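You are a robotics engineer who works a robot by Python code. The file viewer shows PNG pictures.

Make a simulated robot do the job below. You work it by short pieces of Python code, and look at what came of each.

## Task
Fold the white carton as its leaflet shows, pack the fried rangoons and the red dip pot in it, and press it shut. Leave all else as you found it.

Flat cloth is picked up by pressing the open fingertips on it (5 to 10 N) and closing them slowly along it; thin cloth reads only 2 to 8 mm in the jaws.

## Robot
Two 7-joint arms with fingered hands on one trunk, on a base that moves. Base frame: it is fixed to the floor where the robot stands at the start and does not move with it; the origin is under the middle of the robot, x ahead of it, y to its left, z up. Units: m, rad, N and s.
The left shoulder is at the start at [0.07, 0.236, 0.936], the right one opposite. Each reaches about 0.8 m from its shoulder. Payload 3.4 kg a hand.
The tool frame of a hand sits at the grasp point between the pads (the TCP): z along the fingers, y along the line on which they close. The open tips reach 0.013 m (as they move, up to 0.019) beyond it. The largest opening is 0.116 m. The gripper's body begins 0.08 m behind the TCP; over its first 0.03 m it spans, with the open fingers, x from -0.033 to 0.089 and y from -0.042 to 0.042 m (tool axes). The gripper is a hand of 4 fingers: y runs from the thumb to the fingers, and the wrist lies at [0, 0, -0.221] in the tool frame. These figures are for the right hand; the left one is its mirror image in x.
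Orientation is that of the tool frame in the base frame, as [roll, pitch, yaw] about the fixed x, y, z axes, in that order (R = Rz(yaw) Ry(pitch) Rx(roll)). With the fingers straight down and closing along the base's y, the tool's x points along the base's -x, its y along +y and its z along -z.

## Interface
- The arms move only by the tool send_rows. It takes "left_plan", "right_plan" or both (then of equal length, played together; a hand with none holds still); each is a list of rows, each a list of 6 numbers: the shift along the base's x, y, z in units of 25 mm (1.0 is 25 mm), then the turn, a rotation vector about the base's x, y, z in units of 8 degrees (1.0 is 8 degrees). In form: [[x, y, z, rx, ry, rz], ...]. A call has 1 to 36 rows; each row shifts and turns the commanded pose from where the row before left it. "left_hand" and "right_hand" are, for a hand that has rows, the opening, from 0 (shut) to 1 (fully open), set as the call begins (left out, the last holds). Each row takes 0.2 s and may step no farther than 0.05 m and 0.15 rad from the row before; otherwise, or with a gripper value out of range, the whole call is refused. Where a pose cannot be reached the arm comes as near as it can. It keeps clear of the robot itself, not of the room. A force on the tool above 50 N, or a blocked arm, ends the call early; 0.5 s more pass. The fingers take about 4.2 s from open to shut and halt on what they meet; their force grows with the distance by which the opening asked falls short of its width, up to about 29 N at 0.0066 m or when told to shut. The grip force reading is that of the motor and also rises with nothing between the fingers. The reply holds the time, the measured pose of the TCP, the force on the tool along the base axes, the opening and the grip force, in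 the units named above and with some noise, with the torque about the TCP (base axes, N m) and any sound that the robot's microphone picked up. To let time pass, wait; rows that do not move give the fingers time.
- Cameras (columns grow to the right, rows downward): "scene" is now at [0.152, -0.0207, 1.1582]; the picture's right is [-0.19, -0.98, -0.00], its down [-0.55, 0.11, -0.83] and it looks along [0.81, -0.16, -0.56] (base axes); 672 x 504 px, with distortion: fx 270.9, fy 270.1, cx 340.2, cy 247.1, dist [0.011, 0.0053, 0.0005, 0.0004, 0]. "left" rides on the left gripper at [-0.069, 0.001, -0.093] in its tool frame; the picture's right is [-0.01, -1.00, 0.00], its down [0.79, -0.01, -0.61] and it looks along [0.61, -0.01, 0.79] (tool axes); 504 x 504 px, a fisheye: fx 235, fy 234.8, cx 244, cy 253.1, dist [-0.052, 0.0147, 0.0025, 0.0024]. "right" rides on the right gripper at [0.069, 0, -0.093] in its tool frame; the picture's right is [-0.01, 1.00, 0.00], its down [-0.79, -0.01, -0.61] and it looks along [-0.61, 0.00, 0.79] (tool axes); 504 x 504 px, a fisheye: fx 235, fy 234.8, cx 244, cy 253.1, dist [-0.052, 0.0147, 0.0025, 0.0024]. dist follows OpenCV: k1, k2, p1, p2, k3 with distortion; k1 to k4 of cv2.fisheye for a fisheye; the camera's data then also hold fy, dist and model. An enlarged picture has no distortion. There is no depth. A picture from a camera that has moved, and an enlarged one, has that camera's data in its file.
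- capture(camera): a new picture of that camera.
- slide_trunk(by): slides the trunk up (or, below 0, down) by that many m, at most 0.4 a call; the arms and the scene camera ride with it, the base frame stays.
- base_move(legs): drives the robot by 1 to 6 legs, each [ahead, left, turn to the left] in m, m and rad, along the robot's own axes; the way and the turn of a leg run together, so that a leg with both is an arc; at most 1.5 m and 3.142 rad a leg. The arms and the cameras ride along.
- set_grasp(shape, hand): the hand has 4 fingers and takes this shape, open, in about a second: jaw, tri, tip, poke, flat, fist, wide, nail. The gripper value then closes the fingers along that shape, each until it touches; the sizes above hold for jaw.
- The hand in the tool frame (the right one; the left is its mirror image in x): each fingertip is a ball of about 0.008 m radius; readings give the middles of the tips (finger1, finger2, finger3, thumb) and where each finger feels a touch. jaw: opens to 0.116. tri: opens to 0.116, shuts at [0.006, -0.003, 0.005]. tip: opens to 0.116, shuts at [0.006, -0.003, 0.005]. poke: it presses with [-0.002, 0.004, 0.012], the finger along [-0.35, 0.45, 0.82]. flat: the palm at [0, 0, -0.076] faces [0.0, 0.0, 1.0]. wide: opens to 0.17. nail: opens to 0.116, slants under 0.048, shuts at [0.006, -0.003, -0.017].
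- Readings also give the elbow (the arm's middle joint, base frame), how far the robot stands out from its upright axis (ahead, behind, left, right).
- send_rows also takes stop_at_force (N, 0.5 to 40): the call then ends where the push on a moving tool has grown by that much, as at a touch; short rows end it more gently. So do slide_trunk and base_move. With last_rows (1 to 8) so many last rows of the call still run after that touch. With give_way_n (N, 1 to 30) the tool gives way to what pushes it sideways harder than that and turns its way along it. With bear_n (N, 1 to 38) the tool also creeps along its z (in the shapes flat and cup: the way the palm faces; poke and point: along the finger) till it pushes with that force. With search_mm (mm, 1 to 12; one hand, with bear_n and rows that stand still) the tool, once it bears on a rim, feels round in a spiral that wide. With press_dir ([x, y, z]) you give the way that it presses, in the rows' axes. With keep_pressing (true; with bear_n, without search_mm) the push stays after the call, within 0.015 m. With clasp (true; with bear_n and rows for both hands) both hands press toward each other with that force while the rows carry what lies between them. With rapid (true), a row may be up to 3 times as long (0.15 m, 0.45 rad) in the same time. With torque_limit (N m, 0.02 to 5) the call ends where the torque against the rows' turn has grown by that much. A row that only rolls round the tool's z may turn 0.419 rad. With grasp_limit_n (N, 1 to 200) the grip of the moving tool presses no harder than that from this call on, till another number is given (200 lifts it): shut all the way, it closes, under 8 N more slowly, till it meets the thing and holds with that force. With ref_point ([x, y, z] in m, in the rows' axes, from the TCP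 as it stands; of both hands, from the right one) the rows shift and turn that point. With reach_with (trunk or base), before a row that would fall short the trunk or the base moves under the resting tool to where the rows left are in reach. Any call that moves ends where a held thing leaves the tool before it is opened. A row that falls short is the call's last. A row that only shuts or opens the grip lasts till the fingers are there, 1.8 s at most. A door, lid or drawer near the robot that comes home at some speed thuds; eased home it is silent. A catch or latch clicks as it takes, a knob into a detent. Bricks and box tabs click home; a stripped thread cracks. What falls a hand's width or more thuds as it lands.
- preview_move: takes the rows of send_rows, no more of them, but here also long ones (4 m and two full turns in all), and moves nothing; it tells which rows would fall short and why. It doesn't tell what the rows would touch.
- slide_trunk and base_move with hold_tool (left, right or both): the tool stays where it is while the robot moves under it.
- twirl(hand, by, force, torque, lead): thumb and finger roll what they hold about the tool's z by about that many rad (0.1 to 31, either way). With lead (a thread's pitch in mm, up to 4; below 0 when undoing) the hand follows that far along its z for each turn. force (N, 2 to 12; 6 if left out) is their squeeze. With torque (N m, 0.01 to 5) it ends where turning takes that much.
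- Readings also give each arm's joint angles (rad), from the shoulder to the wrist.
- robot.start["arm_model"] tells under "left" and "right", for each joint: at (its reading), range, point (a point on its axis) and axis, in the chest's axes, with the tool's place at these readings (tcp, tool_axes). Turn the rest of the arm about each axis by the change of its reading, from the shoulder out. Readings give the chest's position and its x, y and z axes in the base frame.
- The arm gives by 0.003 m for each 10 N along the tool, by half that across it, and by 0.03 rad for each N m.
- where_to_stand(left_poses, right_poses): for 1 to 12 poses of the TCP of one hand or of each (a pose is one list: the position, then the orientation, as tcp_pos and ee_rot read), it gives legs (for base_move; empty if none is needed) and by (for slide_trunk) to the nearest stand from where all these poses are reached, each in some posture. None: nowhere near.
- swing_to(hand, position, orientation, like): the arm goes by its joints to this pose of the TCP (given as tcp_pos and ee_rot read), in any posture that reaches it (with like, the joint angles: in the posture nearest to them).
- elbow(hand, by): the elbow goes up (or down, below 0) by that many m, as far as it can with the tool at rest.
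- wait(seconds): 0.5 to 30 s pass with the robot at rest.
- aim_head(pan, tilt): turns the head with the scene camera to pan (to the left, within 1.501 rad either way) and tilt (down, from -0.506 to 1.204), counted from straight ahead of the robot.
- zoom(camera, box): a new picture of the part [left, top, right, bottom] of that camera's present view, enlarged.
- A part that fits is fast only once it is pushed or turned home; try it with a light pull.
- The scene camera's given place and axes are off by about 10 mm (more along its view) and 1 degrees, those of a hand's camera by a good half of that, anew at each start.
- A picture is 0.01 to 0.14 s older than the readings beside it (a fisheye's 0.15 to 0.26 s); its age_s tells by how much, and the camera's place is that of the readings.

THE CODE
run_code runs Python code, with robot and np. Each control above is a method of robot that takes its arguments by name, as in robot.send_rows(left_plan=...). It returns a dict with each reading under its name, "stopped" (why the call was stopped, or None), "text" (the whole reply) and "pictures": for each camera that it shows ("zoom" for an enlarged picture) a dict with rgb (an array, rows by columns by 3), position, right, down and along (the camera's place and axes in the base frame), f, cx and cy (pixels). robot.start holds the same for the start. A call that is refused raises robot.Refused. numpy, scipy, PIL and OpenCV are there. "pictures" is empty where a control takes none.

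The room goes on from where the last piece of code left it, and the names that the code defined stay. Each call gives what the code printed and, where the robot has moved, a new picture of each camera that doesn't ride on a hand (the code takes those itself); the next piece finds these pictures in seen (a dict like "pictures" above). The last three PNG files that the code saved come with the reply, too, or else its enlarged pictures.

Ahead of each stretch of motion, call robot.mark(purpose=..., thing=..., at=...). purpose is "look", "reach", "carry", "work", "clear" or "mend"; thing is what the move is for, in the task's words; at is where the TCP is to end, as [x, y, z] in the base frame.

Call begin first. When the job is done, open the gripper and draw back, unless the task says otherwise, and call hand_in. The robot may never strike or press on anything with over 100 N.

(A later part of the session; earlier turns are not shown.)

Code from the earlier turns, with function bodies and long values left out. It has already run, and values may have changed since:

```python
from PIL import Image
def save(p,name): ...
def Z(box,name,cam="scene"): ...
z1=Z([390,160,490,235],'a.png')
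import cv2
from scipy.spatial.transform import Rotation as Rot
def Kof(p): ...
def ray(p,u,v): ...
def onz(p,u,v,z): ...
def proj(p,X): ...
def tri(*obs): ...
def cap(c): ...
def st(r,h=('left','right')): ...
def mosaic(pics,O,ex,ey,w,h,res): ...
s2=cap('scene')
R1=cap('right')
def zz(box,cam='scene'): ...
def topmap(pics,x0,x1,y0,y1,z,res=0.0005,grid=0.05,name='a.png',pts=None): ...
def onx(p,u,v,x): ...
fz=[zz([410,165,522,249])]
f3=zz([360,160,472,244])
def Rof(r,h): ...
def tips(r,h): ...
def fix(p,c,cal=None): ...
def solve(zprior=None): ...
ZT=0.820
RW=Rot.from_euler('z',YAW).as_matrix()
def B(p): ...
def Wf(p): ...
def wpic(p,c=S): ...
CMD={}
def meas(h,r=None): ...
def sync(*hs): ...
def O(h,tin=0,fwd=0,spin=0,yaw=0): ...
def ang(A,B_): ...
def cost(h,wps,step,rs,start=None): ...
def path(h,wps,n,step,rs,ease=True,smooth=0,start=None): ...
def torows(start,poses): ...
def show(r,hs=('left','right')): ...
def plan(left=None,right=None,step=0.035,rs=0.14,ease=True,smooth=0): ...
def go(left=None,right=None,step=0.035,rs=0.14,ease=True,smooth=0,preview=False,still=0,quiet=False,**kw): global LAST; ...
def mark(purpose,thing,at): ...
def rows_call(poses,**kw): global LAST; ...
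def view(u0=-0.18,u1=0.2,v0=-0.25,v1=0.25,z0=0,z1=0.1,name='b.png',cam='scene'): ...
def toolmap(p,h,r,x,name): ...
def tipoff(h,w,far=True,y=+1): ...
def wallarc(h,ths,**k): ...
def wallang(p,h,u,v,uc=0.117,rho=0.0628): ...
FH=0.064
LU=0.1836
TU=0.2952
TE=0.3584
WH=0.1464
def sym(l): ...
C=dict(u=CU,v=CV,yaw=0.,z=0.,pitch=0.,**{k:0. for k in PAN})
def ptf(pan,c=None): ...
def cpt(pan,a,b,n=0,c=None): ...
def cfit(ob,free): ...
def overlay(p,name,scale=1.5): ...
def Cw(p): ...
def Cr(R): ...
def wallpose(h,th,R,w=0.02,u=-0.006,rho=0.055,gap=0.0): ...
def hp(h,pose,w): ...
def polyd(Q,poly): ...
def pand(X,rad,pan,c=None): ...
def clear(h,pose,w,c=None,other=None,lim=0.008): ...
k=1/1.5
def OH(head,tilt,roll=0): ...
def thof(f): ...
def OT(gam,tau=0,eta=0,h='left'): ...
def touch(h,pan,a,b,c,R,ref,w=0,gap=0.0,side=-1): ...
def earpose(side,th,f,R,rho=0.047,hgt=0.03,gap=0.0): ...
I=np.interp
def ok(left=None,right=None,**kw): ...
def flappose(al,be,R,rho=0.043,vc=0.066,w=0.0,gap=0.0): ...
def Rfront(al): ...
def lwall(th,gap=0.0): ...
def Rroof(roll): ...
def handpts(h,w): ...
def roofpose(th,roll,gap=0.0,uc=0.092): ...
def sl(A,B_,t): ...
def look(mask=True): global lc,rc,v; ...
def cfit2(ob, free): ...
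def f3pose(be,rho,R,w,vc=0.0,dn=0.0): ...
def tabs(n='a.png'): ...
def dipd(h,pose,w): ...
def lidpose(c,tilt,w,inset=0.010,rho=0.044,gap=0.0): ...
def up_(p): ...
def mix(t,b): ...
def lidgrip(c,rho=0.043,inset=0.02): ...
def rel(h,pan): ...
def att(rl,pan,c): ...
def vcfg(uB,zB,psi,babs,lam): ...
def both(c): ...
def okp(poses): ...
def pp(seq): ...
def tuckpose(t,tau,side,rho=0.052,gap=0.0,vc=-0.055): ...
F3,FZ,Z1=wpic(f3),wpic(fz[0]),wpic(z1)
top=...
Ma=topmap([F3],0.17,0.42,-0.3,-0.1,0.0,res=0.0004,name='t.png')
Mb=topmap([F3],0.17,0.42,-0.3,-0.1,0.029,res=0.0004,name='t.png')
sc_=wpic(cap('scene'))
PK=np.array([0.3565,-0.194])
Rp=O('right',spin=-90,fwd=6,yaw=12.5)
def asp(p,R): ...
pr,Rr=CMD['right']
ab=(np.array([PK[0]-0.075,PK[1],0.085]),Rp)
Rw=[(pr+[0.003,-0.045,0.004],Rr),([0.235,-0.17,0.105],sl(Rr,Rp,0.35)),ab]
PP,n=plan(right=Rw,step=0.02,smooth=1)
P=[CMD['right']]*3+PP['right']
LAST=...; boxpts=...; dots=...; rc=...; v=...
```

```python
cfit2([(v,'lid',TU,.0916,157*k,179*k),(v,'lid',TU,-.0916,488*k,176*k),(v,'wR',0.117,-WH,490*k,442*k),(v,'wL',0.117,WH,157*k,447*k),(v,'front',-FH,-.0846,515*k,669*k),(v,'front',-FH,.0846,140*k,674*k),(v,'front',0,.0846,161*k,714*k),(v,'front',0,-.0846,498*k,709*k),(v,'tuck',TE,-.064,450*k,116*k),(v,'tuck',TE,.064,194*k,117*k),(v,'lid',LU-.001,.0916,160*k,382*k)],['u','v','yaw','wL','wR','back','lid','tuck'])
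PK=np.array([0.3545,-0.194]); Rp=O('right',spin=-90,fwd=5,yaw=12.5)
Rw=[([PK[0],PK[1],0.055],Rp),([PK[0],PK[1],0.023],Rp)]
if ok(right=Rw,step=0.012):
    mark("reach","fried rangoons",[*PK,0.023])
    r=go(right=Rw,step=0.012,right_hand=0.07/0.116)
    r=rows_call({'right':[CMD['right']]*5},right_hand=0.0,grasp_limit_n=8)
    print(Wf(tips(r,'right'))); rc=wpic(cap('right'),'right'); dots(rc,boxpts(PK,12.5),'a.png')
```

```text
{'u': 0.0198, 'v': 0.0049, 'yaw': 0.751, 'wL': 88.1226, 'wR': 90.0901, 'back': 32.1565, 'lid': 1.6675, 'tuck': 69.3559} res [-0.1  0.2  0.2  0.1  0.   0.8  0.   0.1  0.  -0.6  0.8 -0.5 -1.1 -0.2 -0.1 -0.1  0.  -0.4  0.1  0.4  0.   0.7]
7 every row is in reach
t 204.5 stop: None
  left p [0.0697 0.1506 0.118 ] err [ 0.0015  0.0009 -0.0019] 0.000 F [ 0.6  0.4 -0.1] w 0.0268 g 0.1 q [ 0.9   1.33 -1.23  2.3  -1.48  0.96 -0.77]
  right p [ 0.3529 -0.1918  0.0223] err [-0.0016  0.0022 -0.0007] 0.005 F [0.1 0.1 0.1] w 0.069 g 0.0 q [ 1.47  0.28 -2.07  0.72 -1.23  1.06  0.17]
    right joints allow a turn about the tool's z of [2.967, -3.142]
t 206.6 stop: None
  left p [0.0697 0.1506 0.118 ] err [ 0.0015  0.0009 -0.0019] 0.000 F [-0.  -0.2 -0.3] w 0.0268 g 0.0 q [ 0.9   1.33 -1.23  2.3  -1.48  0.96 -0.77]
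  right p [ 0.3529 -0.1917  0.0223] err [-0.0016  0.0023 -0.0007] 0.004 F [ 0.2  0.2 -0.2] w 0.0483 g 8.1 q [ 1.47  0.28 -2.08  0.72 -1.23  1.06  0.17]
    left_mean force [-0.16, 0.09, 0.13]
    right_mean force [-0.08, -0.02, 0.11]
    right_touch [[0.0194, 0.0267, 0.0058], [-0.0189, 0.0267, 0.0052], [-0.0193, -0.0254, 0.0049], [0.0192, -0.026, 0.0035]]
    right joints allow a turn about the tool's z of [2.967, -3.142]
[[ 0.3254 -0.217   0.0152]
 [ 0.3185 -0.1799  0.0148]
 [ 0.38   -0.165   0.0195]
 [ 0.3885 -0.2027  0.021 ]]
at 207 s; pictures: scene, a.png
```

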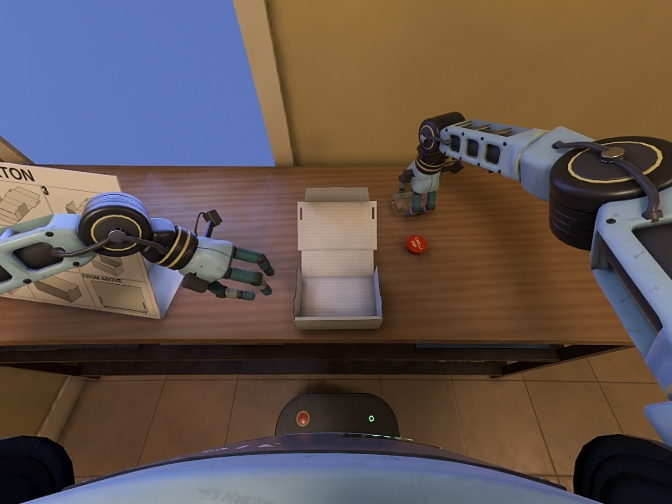

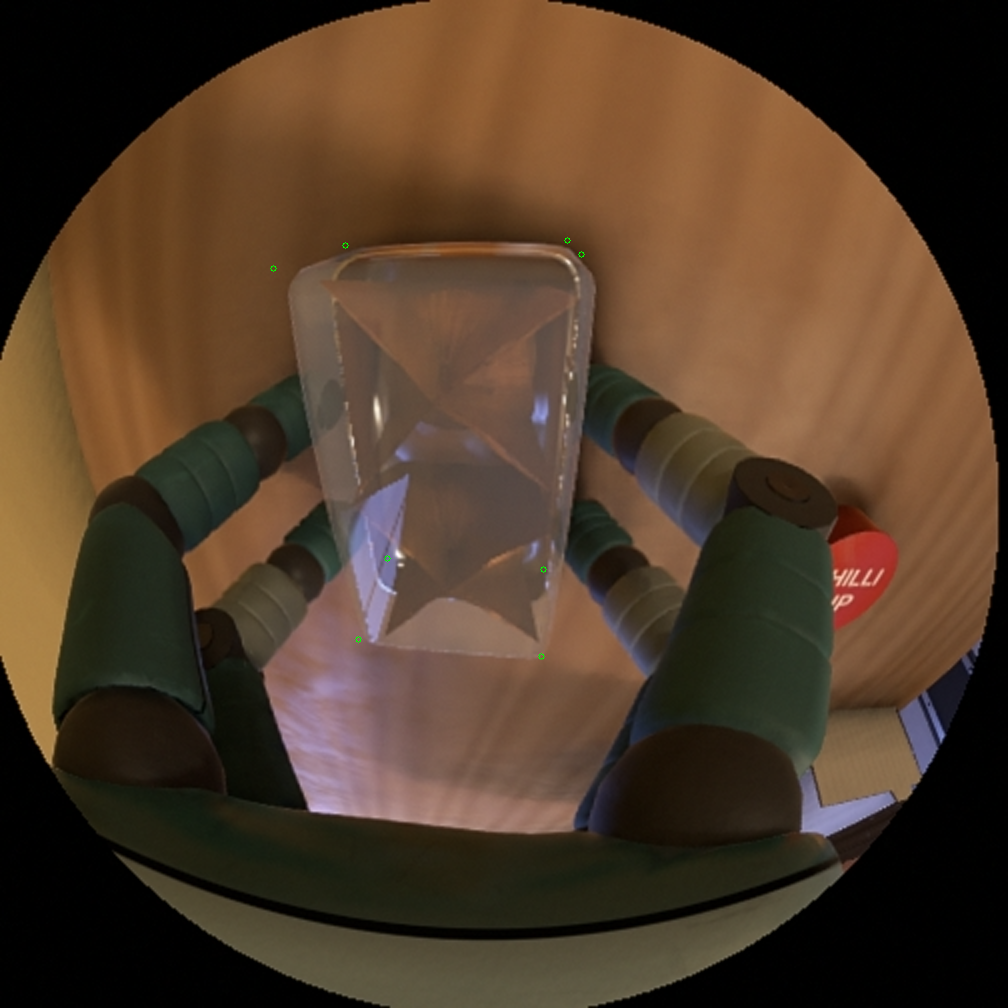

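```python
Rq=O('right',spin=-90,fwd=5,yaw=C['yaw']); tgt=Cw([0.076,0.0265,0.0]); tgt[2]=0.0245
Rw=[([PK[0]-0.005,PK[1],0.07],Rp),([0.14,-0.17,0.115],Rq),([0.1,-0.08,0.118],Rq),([tgt[0],tgt[1]-0.003,0.112],Rq),([tgt[0],tgt[1]-0.003,0.1],Rq)]
if ok(right=Rw,step=0.028,smooth=1):
    mark("carry","fried rangoons",tgt)
    r=go(right=Rw,step=0.028,smooth=1)
    pc=meas('right')[0]
    v=view(-0.0,0.2,-0.14,0.14,0,0.1); dots(v,boxpts(pc+[0,-0.0012,0],C['yaw'],pc[2]-0.0223),'b.png'); rc=wpic(cap('right'),'right'); overlay(rc,'a.png',2); lc=wpic(cap('left'),'left'); dots(lc,boxpts(pc+[0,-0.0012,0],C['yaw'],pc[2]-0.0223),'c.png'); print(tgt)
```

```text
19 every row is in reach
t 210.9 stop: None
  left p [0.0697 0.1509 0.118 ] err [ 0.0015  0.0012 -0.0019] 0.002 F [ 0.2  0.8 -0.3] w 0.0268 g 0.1 q [ 0.91  1.33 -1.22  2.3  -1.48  0.96 -0.77]
  right p [0.0945 0.0301 0.0987] err [-0.0009  0.0007 -0.0013] 0.005 F [ 0.3 -0.  -1.3] w 0.0483 g 7.7 q [ 1.77  0.19 -1.98  1.89 -1.59  1.17  1.66]
    right_touch [[0.019, 0.0264, 0.004], [-0.019, 0.0268, 0.004], [-0.0192, -0.027, 0.0036], [0.0193, -0.0256, 0.0041]]
    right joints allow a turn about the tool's z of [1.222, -4.538]
[0.0954 0.0324 0.0245]
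at 211 s; pictures: scene, b.png, a.png, c.png
```

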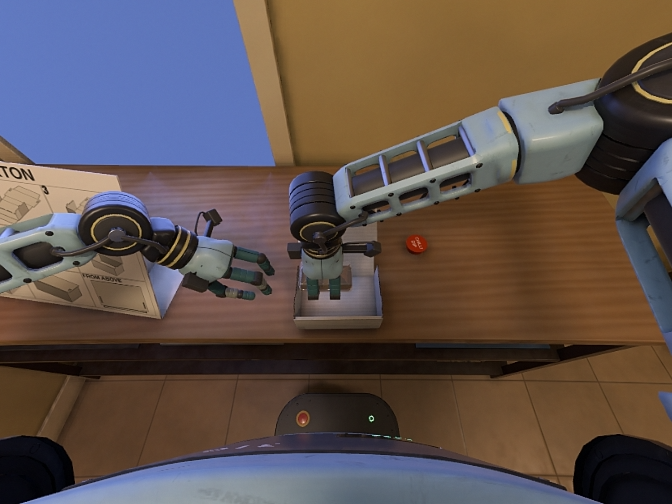

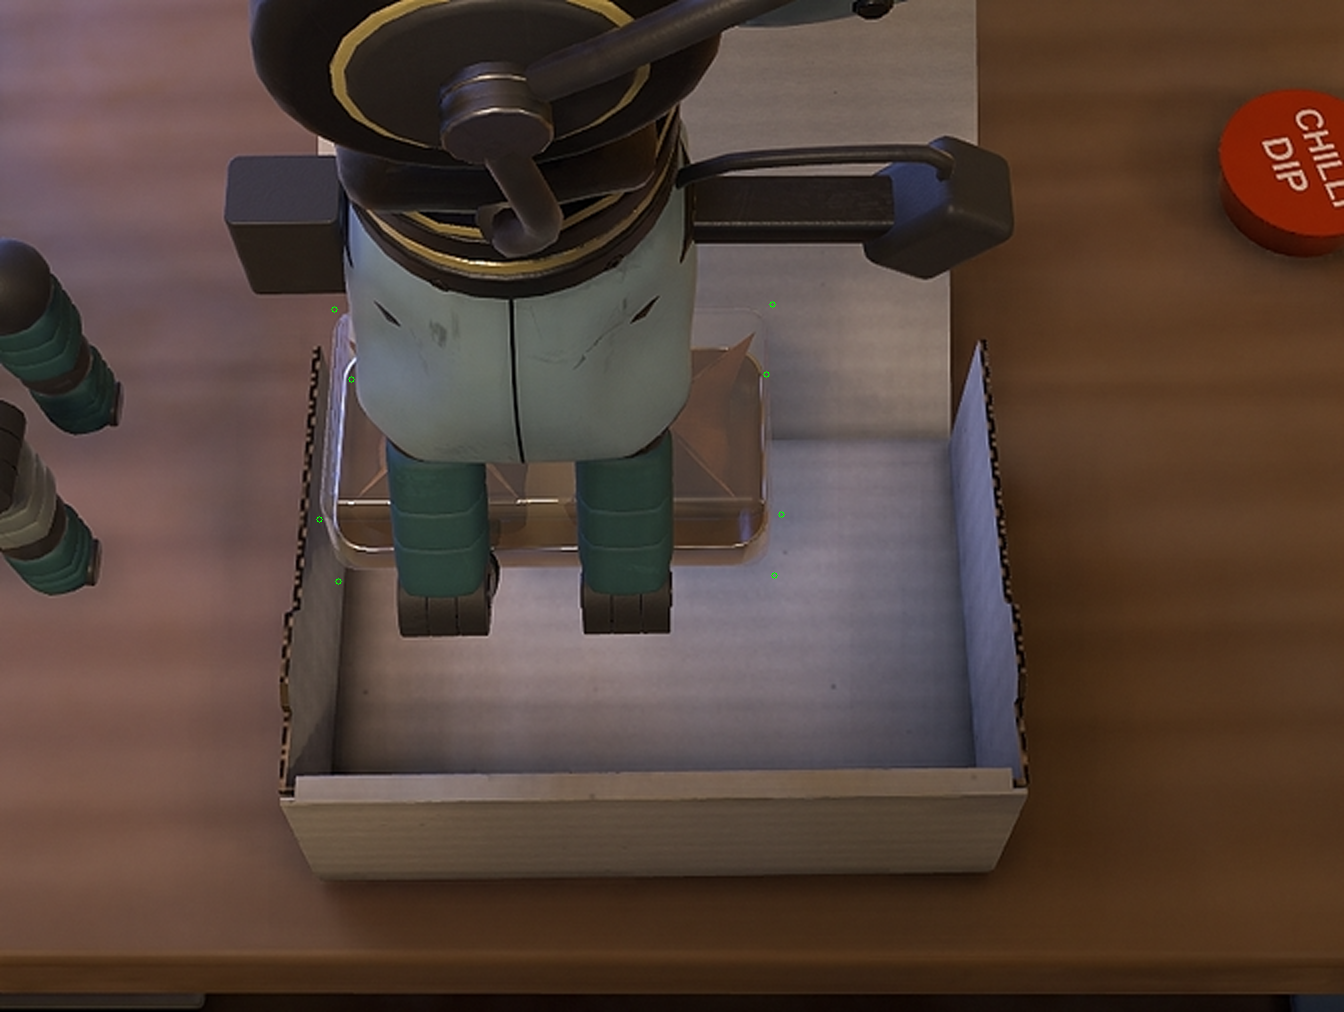

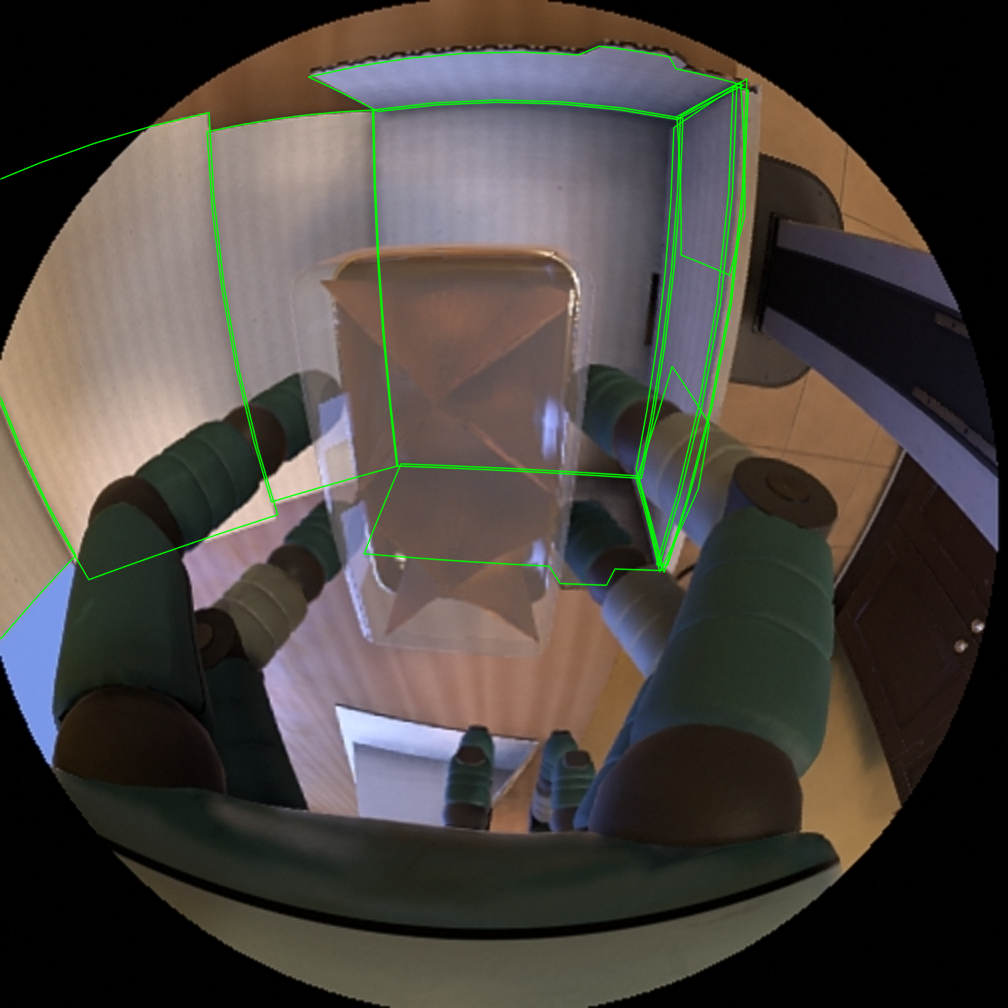

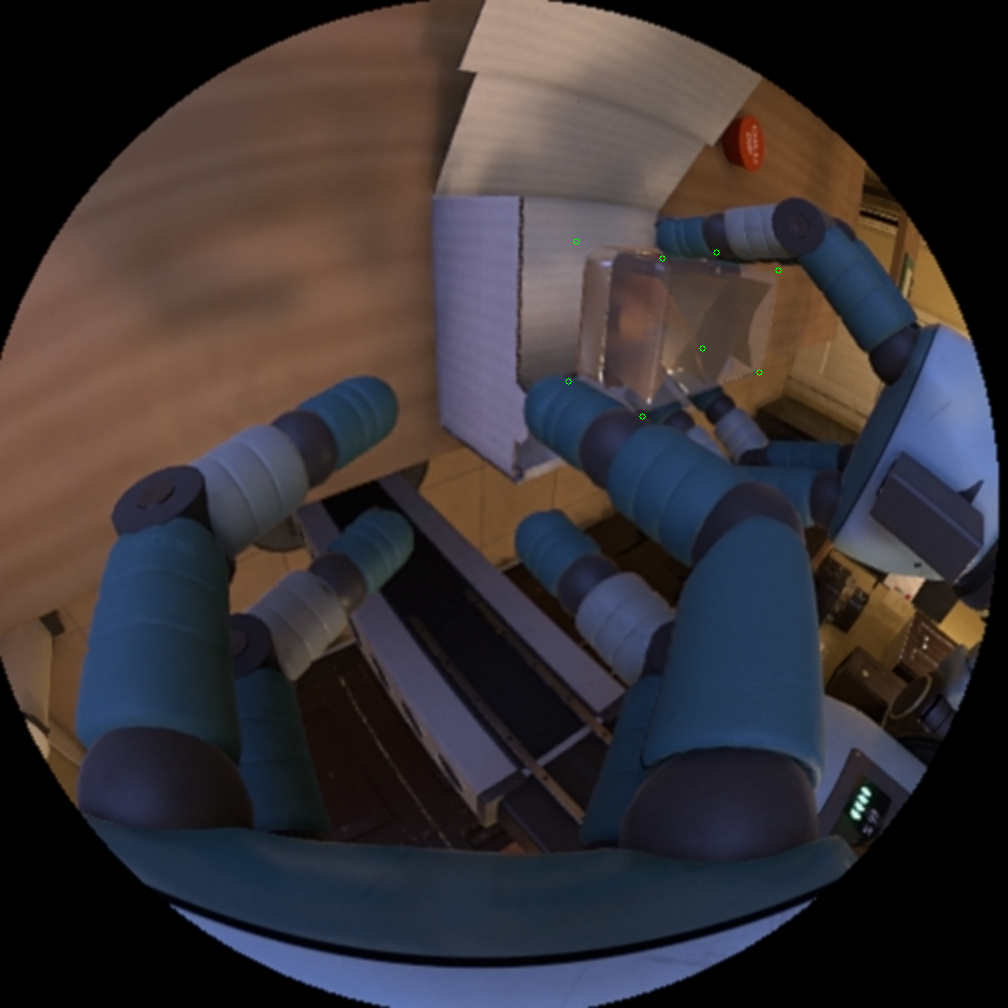

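```python
tp=np.array([0.096,0.0332,0.0245])
mark("carry","fried rangoons",tp)
r=go(right=[([0.096,0.031,0.055],Rq),(tp,Rq)],step=0.011)
Rd=O('right',spin=-90,yaw=C['yaw']); DP=np.array([0.2215,-0.186])
Rw=[(tp+[0,0,0.08],Rq),([0.13,-0.09,0.11],Rd),([DP[0],DP[1],0.085],Rd),([DP[0],DP[1],0.055],Rd)]
PP,n=plan(right=Rw,step=0.028,smooth=1); P=[CMD['right']]*3+PP['right']
print([clear('right',a,0.064) for a in P])
mark("reach","red dip pot",[*DP,0.016])
r=rows_call({'right':P},right_hand=0.064/0.116)
ring=lambda c,z=0.0185: np.array([[c[0]+0.0255*np.cos(a),c[1]+0.0255*np.sin(a),z] for a in np.arange(0,6.28,0.5236)])
v=view(-0.0,0.26,-0.22,0.12,0,0.1); dots(v,boxpts([0.095,0.033],C['yaw'],0.002),'b.png'); rc=wpic(cap('right'),'right'); dots(rc,np.vstack([ring(DP),Wf(tips(r,'right'))]),'a.png')
```

```text
t 213.2 stop: None
  left p [0.0696 0.151  0.1179] err [ 0.0014  0.0013 -0.002 ] 0.002 F [-0.2  0.8  0.5] w 0.0268 g 0.1 q [ 0.91  1.33 -1.22  2.3  -1.47  0.96 -0.77]
  right p [0.0947 0.0347 0.0235] err [-0.0013  0.0015 -0.001 ] 0.005 F [ 0.3  0.5 -1. ] w 0.0483 g 8.1 q [ 1.63  0.11 -2.1   1.77 -1.72  1.05  1.69]
    right_touch [[0.019, 0.0274, 0.0043], [-0.019, 0.0269, 0.005], [-0.0188, -0.0269, 0.0045], [0.0189, -0.0261, 0.0044]]
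    right joints allow a turn about the tool's z of [1.396, -4.712]
[{'floor': (6.1, 0), 'spine': (6.7, 15), 'flap': (6.0, 59)}, {'floor': (6.1, 0), 'spine': (6.7, 15), 'flap': (6.0, 59)}, {'floor': (6.1, 0), 'spine': (6.7, 15), 'flap': (6.0, 59)}, {}, {}, {}, {}, {}, {}, {}, {}, {}, {}, {}, {}, {}, {}, {}]
t 218.0 stop: None
  left p [0.0695 0.1504 0.1181] err [ 0.0014  0.0007 -0.0018] 0.003 F [0.4 0.7 0.3] w 0.0268 g 0.1 q [ 0.9   1.33 -1.23  2.29 -1.48  0.96 -0.77]
  right p [ 0.2186 -0.1841  0.0516] err [-0.0029  0.0019 -0.0034] 0.003 F [-0.2  0.6 -0.1] w 0.0632 g 0.1 q [ 1.67  0.68 -2.09  1.6  -1.5   1.12  0.87]
    right joints allow a turn about the tool's z of [2.269, -3.84]
at 218 s; pictures: scene, b.png, a.png
```

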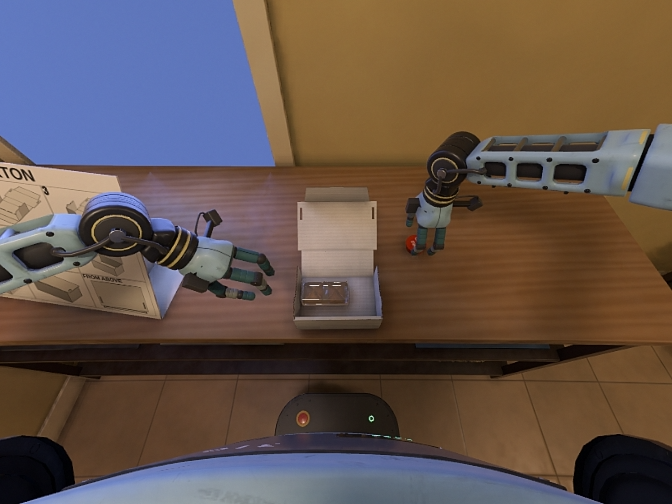

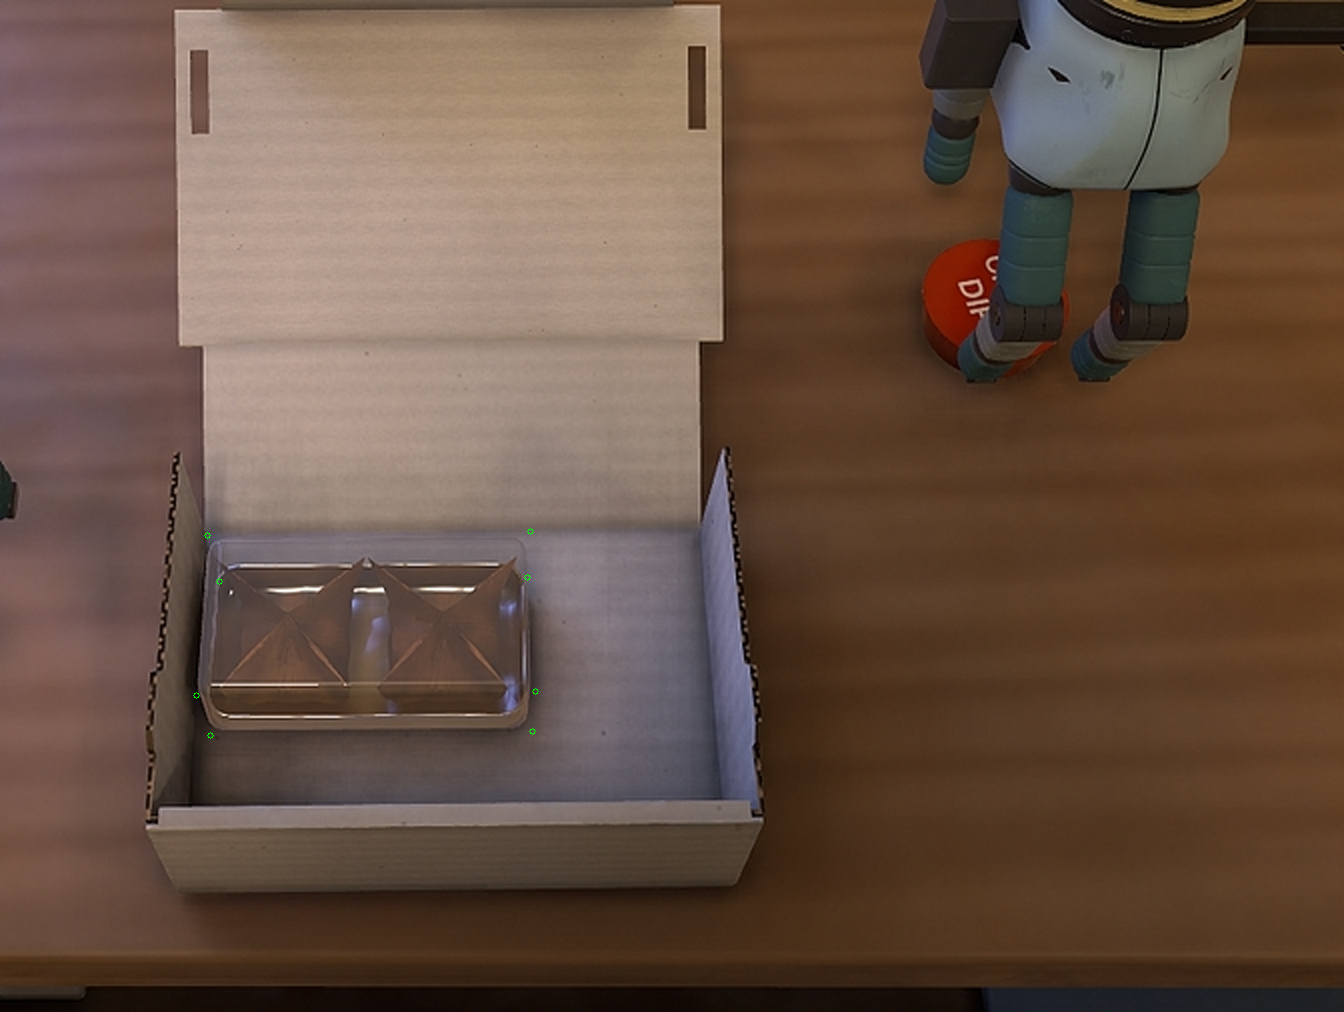

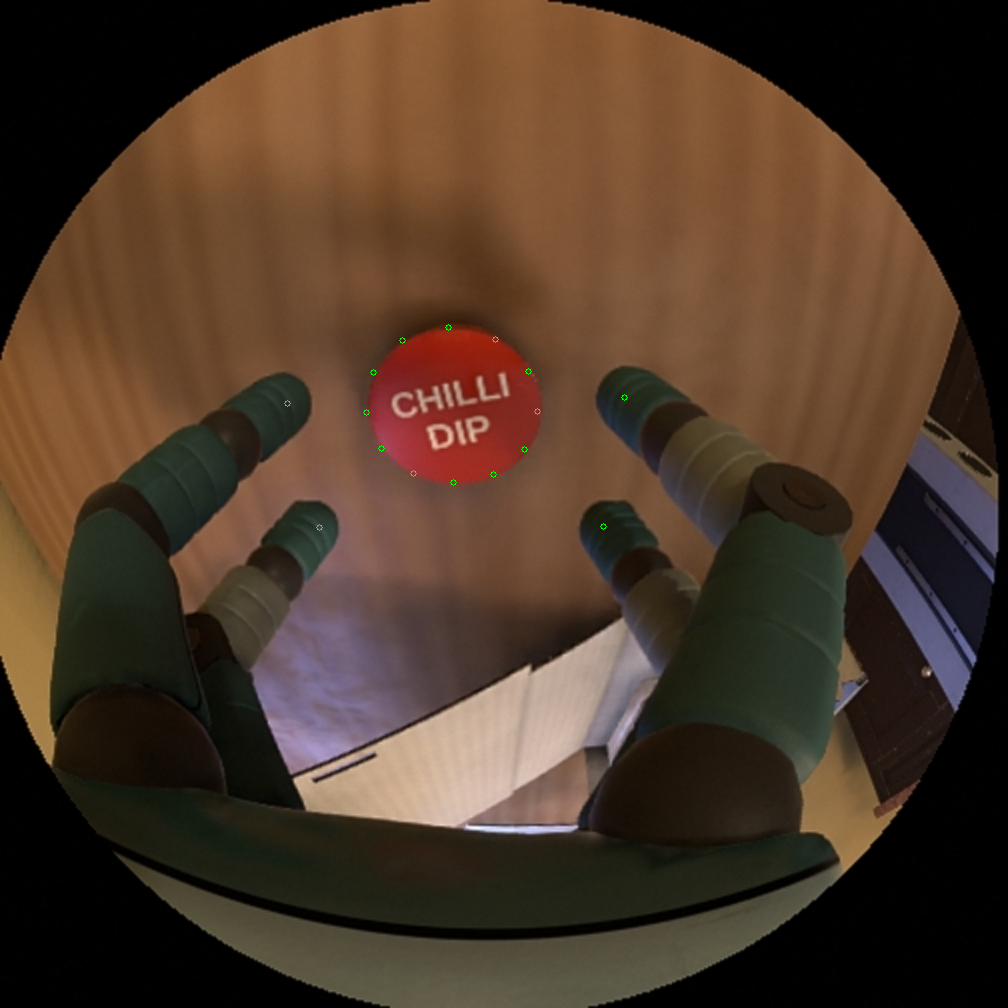

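```python
Rd=O('right',spin=-90,tin=-2,yaw=C['yaw']); gp=np.array([DP[0]+0.002,DP[1]-0.0015,0.0185])
mark("reach","red dip pot",gp)
r=go(right=[(gp,Rd)],step=0.01,right_hand=0.055/0.116)
r=rows_call({'right':[CMD['right']]*5},right_hand=0.0,grasp_limit_n=8)
print(Wf(tips(r,'right'))); zgrip=meas('right')[0][2]
if r.get('right_touch') and sum(x is not None for x in r['right_touch'])>=3:
    td=np.array([0.097,-0.0465,0.095])
    Rw=[(gp+[0,0,0.05],Rd),([0.14,-0.13,0.105],Rd),(td+[0,0,0.01],Rd),(td,Rd)]
    mark("carry","red dip pot",[td[0],td[1],0.02])
    r=go(right=Rw,step=0.025,smooth=1)
    T_=Wf(tips(r,'right')); print(T_,T_.mean(0))
    v=view(-0.0,0.2,-0.14,0.14,0,0.1); overlay(v,'b.png')
rc=wpic(cap('right'),'right'); pc=meas('right')[0]; dots(rc,ring(pc,pc[2]-zgrip+0.0185),'a.png')
```

```text
t 219.6 stop: None
  left p [0.0697 0.1505 0.1181] err [ 0.0015  0.0008 -0.0018] 0.003 F [ 0.5  0.2 -0.1] w 0.0268 g 0.0 q [ 0.9   1.33 -1.23  2.29 -1.48  0.96 -0.77]
  right p [ 0.2231 -0.1861  0.0157] err [-0.0004  0.0014 -0.0028] 0.004 F [-0.4  0.2 -0.6] w 0.0545 g 0.1 q [ 1.62  0.61 -2.14  1.52 -1.53  1.05  0.88]
    right joints allow a turn about the tool's z of [2.094, -3.84]
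t 221.7 stop: None
  left p [0.0696 0.1504 0.118 ] err [ 0.0015  0.0007 -0.0019] 0.003 F [ 0.1 -0.1  1.2] w 0.0268 g 0.1 q [ 0.9   1.33 -1.23  2.29 -1.48  0.96 -0.77]
  right p [ 0.2233 -0.1864  0.0155] err [-0.0002  0.0011 -0.003 ] 0.004 F [-0.4  0.3 -0.4] w 0.0319 g 8.2 q [ 1.62  0.61 -2.14  1.52 -1.53  1.05  0.88]
    left_mean force [0.14, -0.09, 0.07]
    right_mean force [0.01, 0.16, -0.11]
    right_touch [[0.0146, 0.019, 0.0026], [-0.0149, 0.0199, 0.0032], [-0.0148, -0.0188, 0.0039], [0.0162, -0.0169, 0.0024]]
    right joints allow a turn about the tool's z of [2.094, -3.84]
[[ 0.2005 -0.2064  0.0122]
 [ 0.1983 -0.1682  0.0093]
 [ 0.2461 -0.1674  0.0103]
 [ 0.2458 -0.205   0.0119]]
t 224.6 stop: None
  left p [0.0697 0.1508 0.118 ] err [ 0.0015  0.0011 -0.0019] 0.002 F [0.1 0.1 1.2] w 0.0268 g 0.1 q [ 0.9   1.33 -1.23  2.29 -1.48  0.96 -0.77]
  right p [ 0.0951 -0.044   0.0952] err [-0.0019  0.0025  0.0002] 0.003 F [-0.5  1.2 -1. ] w 0.0316 g 8.2 q [ 1.78  0.42 -2.03  1.99 -1.55  1.19  1.51]
    right_touch [[0.0149, 0.0193, 0.003], [-0.015, 0.0198, 0.0031], [-0.0152, -0.0191, 0.0036], [0.016, -0.0173, 0.003]]
    right joints allow a turn about the tool's z of [1.571, -4.363]
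[[ 0.0723 -0.064   0.092 ]
 [ 0.0701 -0.0258  0.089 ]
 [ 0.1179 -0.025   0.0899]
 [ 0.1176 -0.0627  0.0916]] [ 0.0945 -0.0444  0.0906]
at 225 s; pictures: scene, b.png, a.png
```

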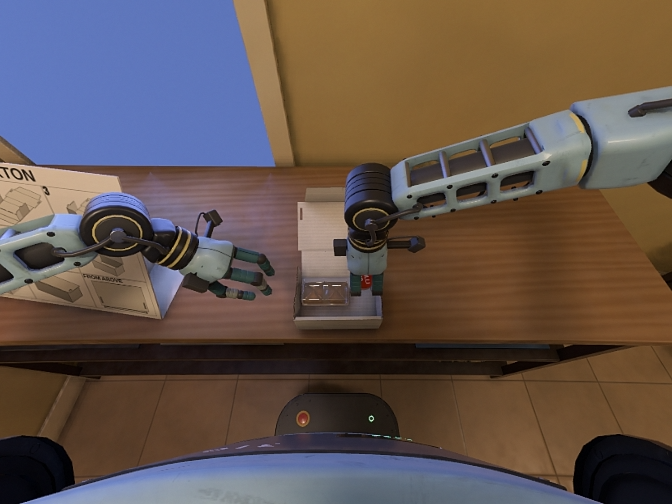

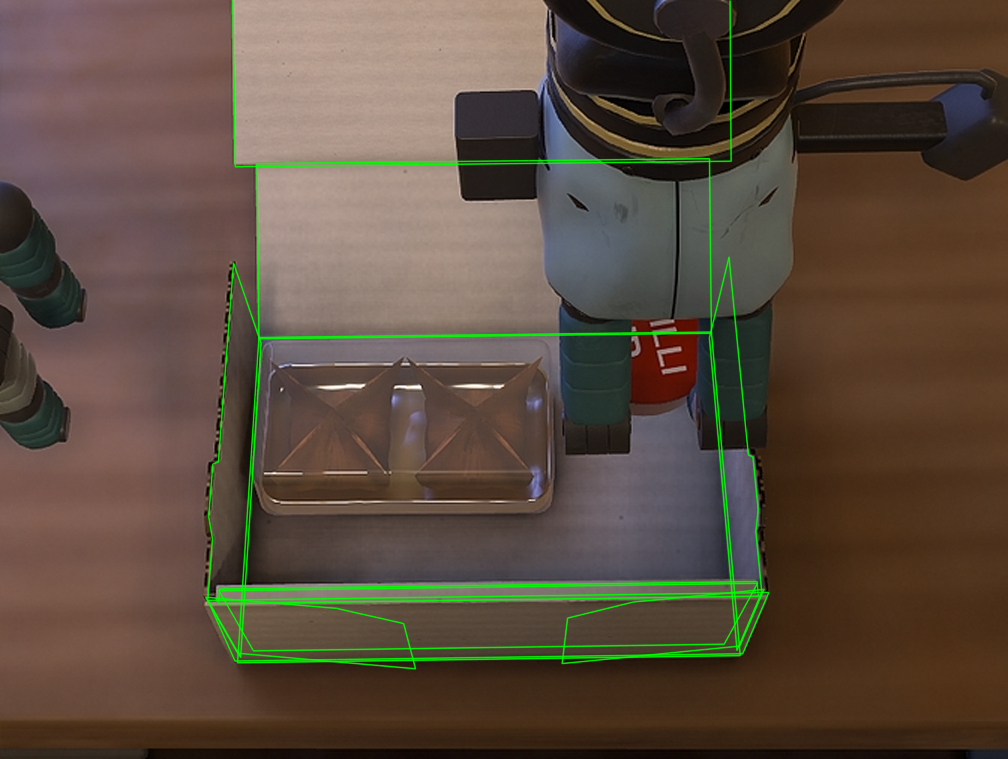

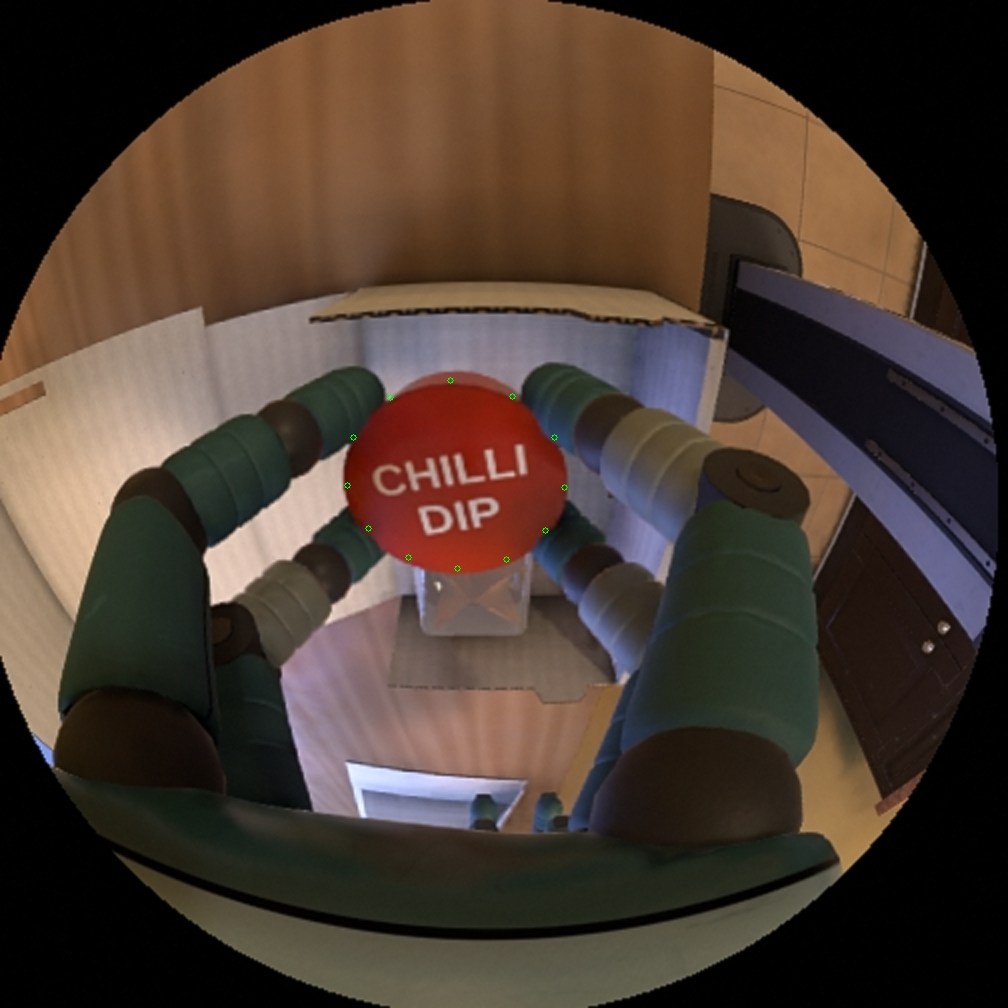

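```python
td=np.array([0.097,-0.048,0.0185])
mark("carry","red dip pot",td)
r=go(right=[([0.097,-0.0476,0.06],Rd),(td,Rd)],step=0.011)
mark("clear","red dip pot",td+[0,0,0.085])
PP,n=plan(right=[(td+[0,0.001,0.085],Rd)],step=0.02)
r=rows_call({'right':[CMD['right']]*4+PP['right']},right_hand=0.052/0.116)
v=view(-0.0,0.33,-0.14,0.14,0,0.15); overlay(v,'b.png'); rc=wpic(cap('right'),'right'); overlay(rc,'a.png',2)
def lidpush(b,l,R,rho=0.062,inset=0.012,gap=0.0,t=70):
    c=dict(C); c.update(back=b,lid=l,tuck=t); lam=b+l
    ref=[-0.019,I(lam,[70,120],[-0.0075,0.0075]),0.005]
    return touch('right','lid',LU+rho,-0.0916+inset,c,R,ref,w=0,gap=gap),c
KEY=[(32,2),(42,5),(52,10),(62,19),(70,31),(74,45),(72,60),(64,76),(54,91),(48,101)]
LP=[]
for b,l in KEY:
    pose,c=lidpush(b,l,Cr(O('right',tin=I(b+l,[34,90,150],[66,62,40]))),inset=I(b+l,[34,90,120],[0.008,0.018,0.018])); LP.append(pose)
    print(b,l,pose[0],clear('right',pose,0,c),clear('left',CMD['left'],0.027,c),'tip',(cpt('tuck',TE+0.002,0,0,c)-[C['u'],0,0])[[0,2]])
```

```text
t 226.7 stop: None
  left p [0.0697 0.1509 0.1181] err [ 0.0015  0.0012 -0.0018] 0.002 F [ 0.3 -0.5  0.1] w 0.0268 g 0.0 q [ 0.9   1.33 -1.22  2.29 -1.48  0.96 -0.77]
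  right p [ 0.0947 -0.0455  0.0185] err [-0.0023  0.0025  0.    ] 0.002 F [-0.3 -0.7  0. ] w 0.0312 g 8.0 q [ 1.64  0.35 -2.15  1.88 -1.69  1.06  1.54]
    right_touch [[0.0146, 0.0199, 0.0035], [-0.0151, 0.0203, 0.0025], [-0.0145, -0.0191, 0.0038], [0.0152, -0.0179, 0.0032]]
    right joints allow a turn about the tool's z of [1.571, -4.538]
t 229.9 stop: None
  left p [0.0697 0.1509 0.1179] err [ 0.0015  0.0012 -0.002 ] 0.002 F [-0.5 -0.6 -0.6] w 0.0268 g 0.1 q [ 0.9   1.33 -1.23  2.29 -1.47  0.96 -0.77]
  right p [ 0.0953 -0.0452  0.1026] err [-0.0017  0.0018 -0.0009] 0.004 F [-0.8  1.  -0.1] w 0.0519 g 0.1 q [ 1.79  0.43 -2.02  2.   -1.53  1.2   1.51]
    right joints allow a turn about the tool's z of [1.571, -4.363]
32 2 [ 0.2813 -0.0829  0.0412] {'lid': (-0.0, 76)} {} tip [0.2505 0.1609]
42 5 [ 0.2703 -0.0808  0.0653] {'lid': (0.0, 78)} {} tip [0.2135 0.1839]
52 10 [ 0.2502 -0.0785  0.0902] {'lid': (-0.0, 79)} {} tip [0.1675 0.1989]
62 19 [ 0.2165 -0.0741  0.1151] {'lid': (-0.0, 81)} {} tip [0.1098 0.1999]
70 31 [ 0.1798 -0.0699  0.1288] {'lid': (-0.0, 49)} {} tip [0.0554 0.1815]
74 45 [ 0.1548 -0.0663  0.1307] {'lid': (-0.0, 50)} {} tip [0.0183 0.1505]
72 60 [ 0.1439 -0.0656  0.1234] {'lid': (-0.0, 44)} {} tip [0.0038 0.1209]
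64 76 [ 0.1453 -0.0651  0.1146] {'lid': (-0.0, 44)} {} tip [0.0054 0.0982]
54 91 [ 0.1511 -0.0647  0.1049] {'lid': (-0.0, 44)} {} tip [0.0121 0.0799]
48 101 [ 0.1534 -0.0645  0.0973] {'lid': (-0.0, 44)} {} tip [0.0159 0.0655]
at 230 s; pictures: scene, b.png, a.png
```

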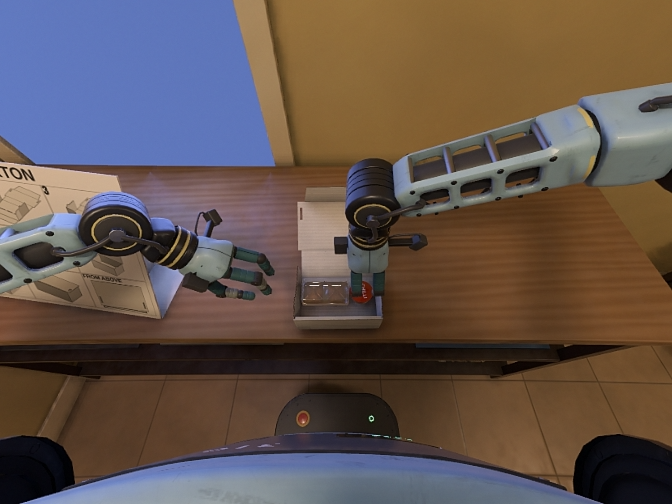

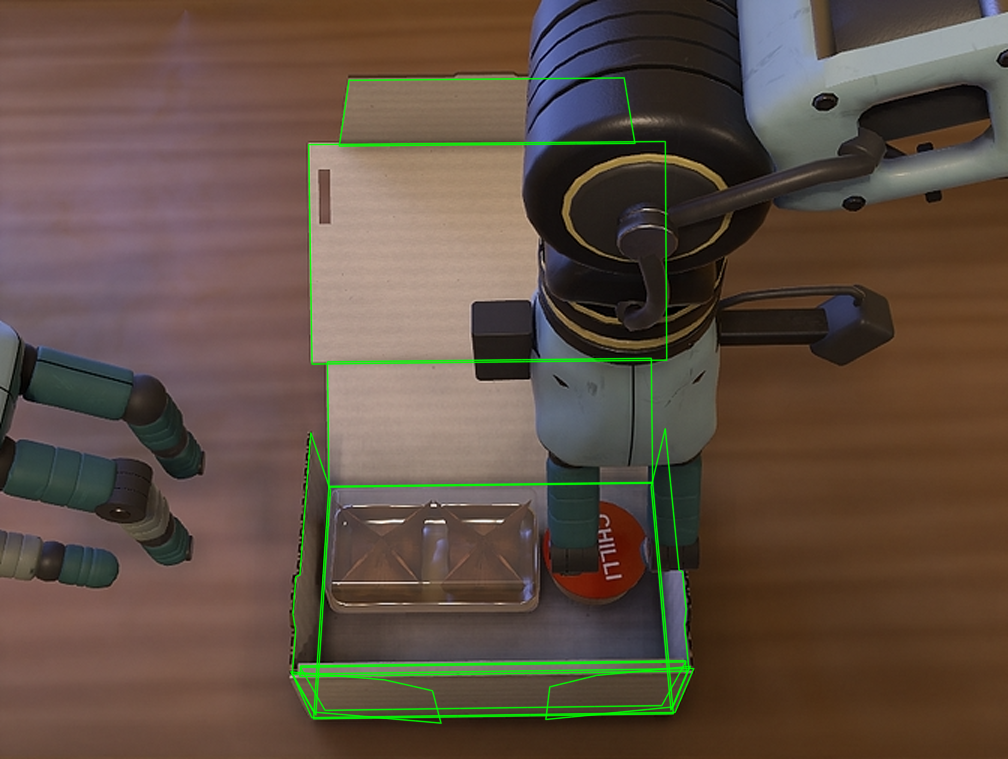

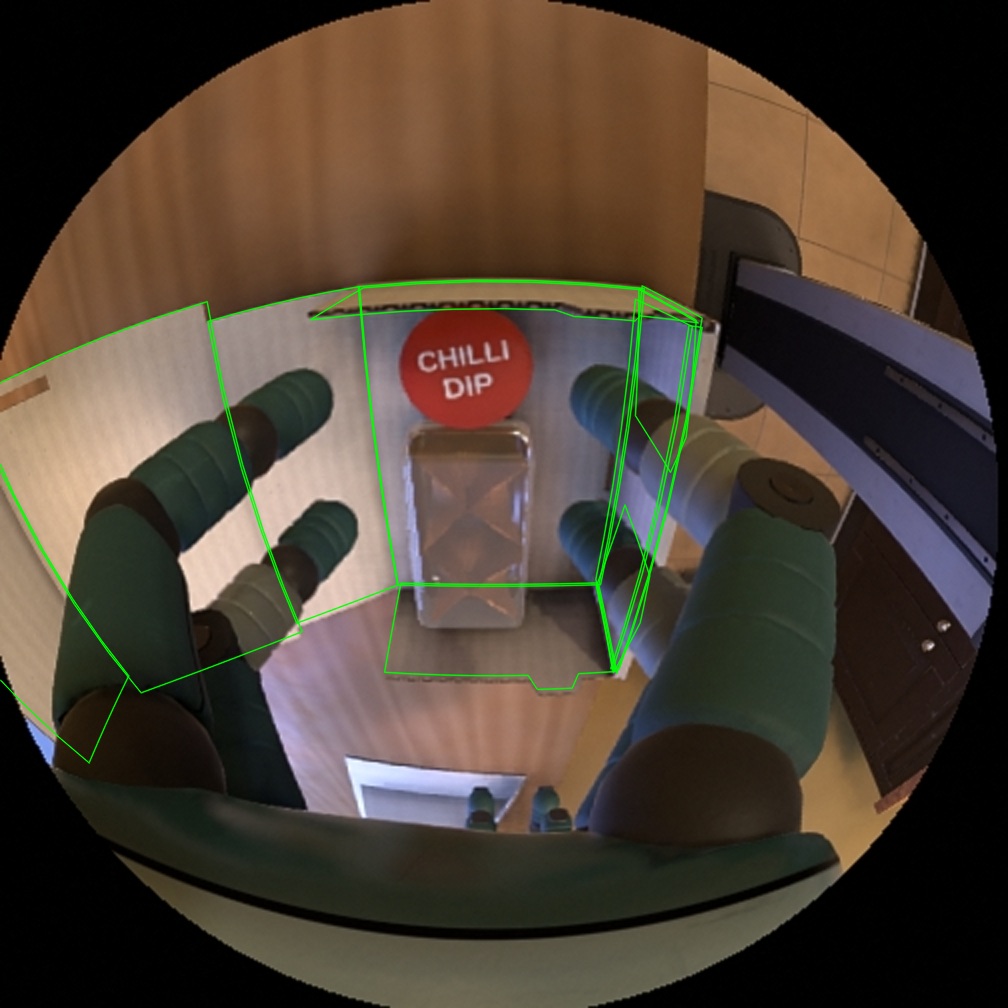

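```python
e_=np.array([0.0015,-0.0015,0.002]); LP=[(p+e_,R) for p,R in LP]
p0,R0_=LP[0]
Rw=[([0.17,-0.125,0.105],sl(Rd,R0_,0.5)),(p0+[0.012,-0.04,0.015],R0_),(p0+[0.014,-0.02,0.0],R0_),(p0+[0.012,0,0],R0_)]
PP,n=plan(right=Rw,step=0.025,smooth=1); cl=[clear('right',a,max(0,0.052-0.004*i)) for i,a in enumerate(PP['right'])]; print(cl)
if ok(right=Rw+LP,step=0.025) and min([d[0] for c_ in cl for d in c_.values()]+[9])>2:
    mark("reach","lid of the carton",p0)
    r=go(right=Rw,step=0.025,smooth=1,right_hand=0.0,grasp_limit_n=10)
    mark("work","lid of the carton",LP[5][0])
    r=go(right=LP[:6],step=0.013); C.update(back=74,lid=45)
    v=view(-0.0,0.22,-0.16,0.14,0,0.17); overlay(v,'b.png'); rc=wpic(cap('right'),'right'); overlay(rc,'a.png',2); lc=wpic(cap('left'),'left'); overlay(lc,'c.png',2)
```

```text
[{}, {}, {}, {}, {}, {}, {}, {}, {}, {}, {}, {}, {}, {}, {}, {}, {'lid': (4.5, 78)}]
26 every row is in reach
t 233.9 stop: None
  left p [0.0698 0.1506 0.118 ] err [ 0.0016  0.0008 -0.0019] 0.004 F [-0.1 -0.3 -0.3] w 0.0268 g 0.1 q [ 0.9   1.33 -1.23  2.29 -1.48  0.96 -0.77]
  right p [ 0.2934 -0.0831  0.0417] err [-0.0013  0.0013 -0.0015] 0.005 F [0.1 0.4 0.5] w 0.0 g 3.0 q [ 1.05  0.39 -1.45  0.55 -0.52  1.26 -1.94]
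    right joints allow a turn about the tool's z of [5.061, -1.047]
t 237.5 stop: None
  left p [0.0697 0.1501 0.1181] err [ 0.0015  0.0003 -0.0018] 0.002 F [-0.1  0.4 -0.9] w 0.0268 g 0.1 q [ 0.9   1.33 -1.23  2.29 -1.48  0.96 -0.77]
  right p [ 0.155  -0.068   0.1325] err [-0.0013 -0.0001 -0.0002] 0.002 F [ 0.1  0.4 -0.7] w 0.0013 g 3.1 q [ 1.36  1.05 -1.71  1.9  -0.93  0.73 -1.2 ]
    right joints allow a turn about the tool's z of [4.887, -1.92]
at 238 s; pictures: scene, b.png, a.png, c.png
```

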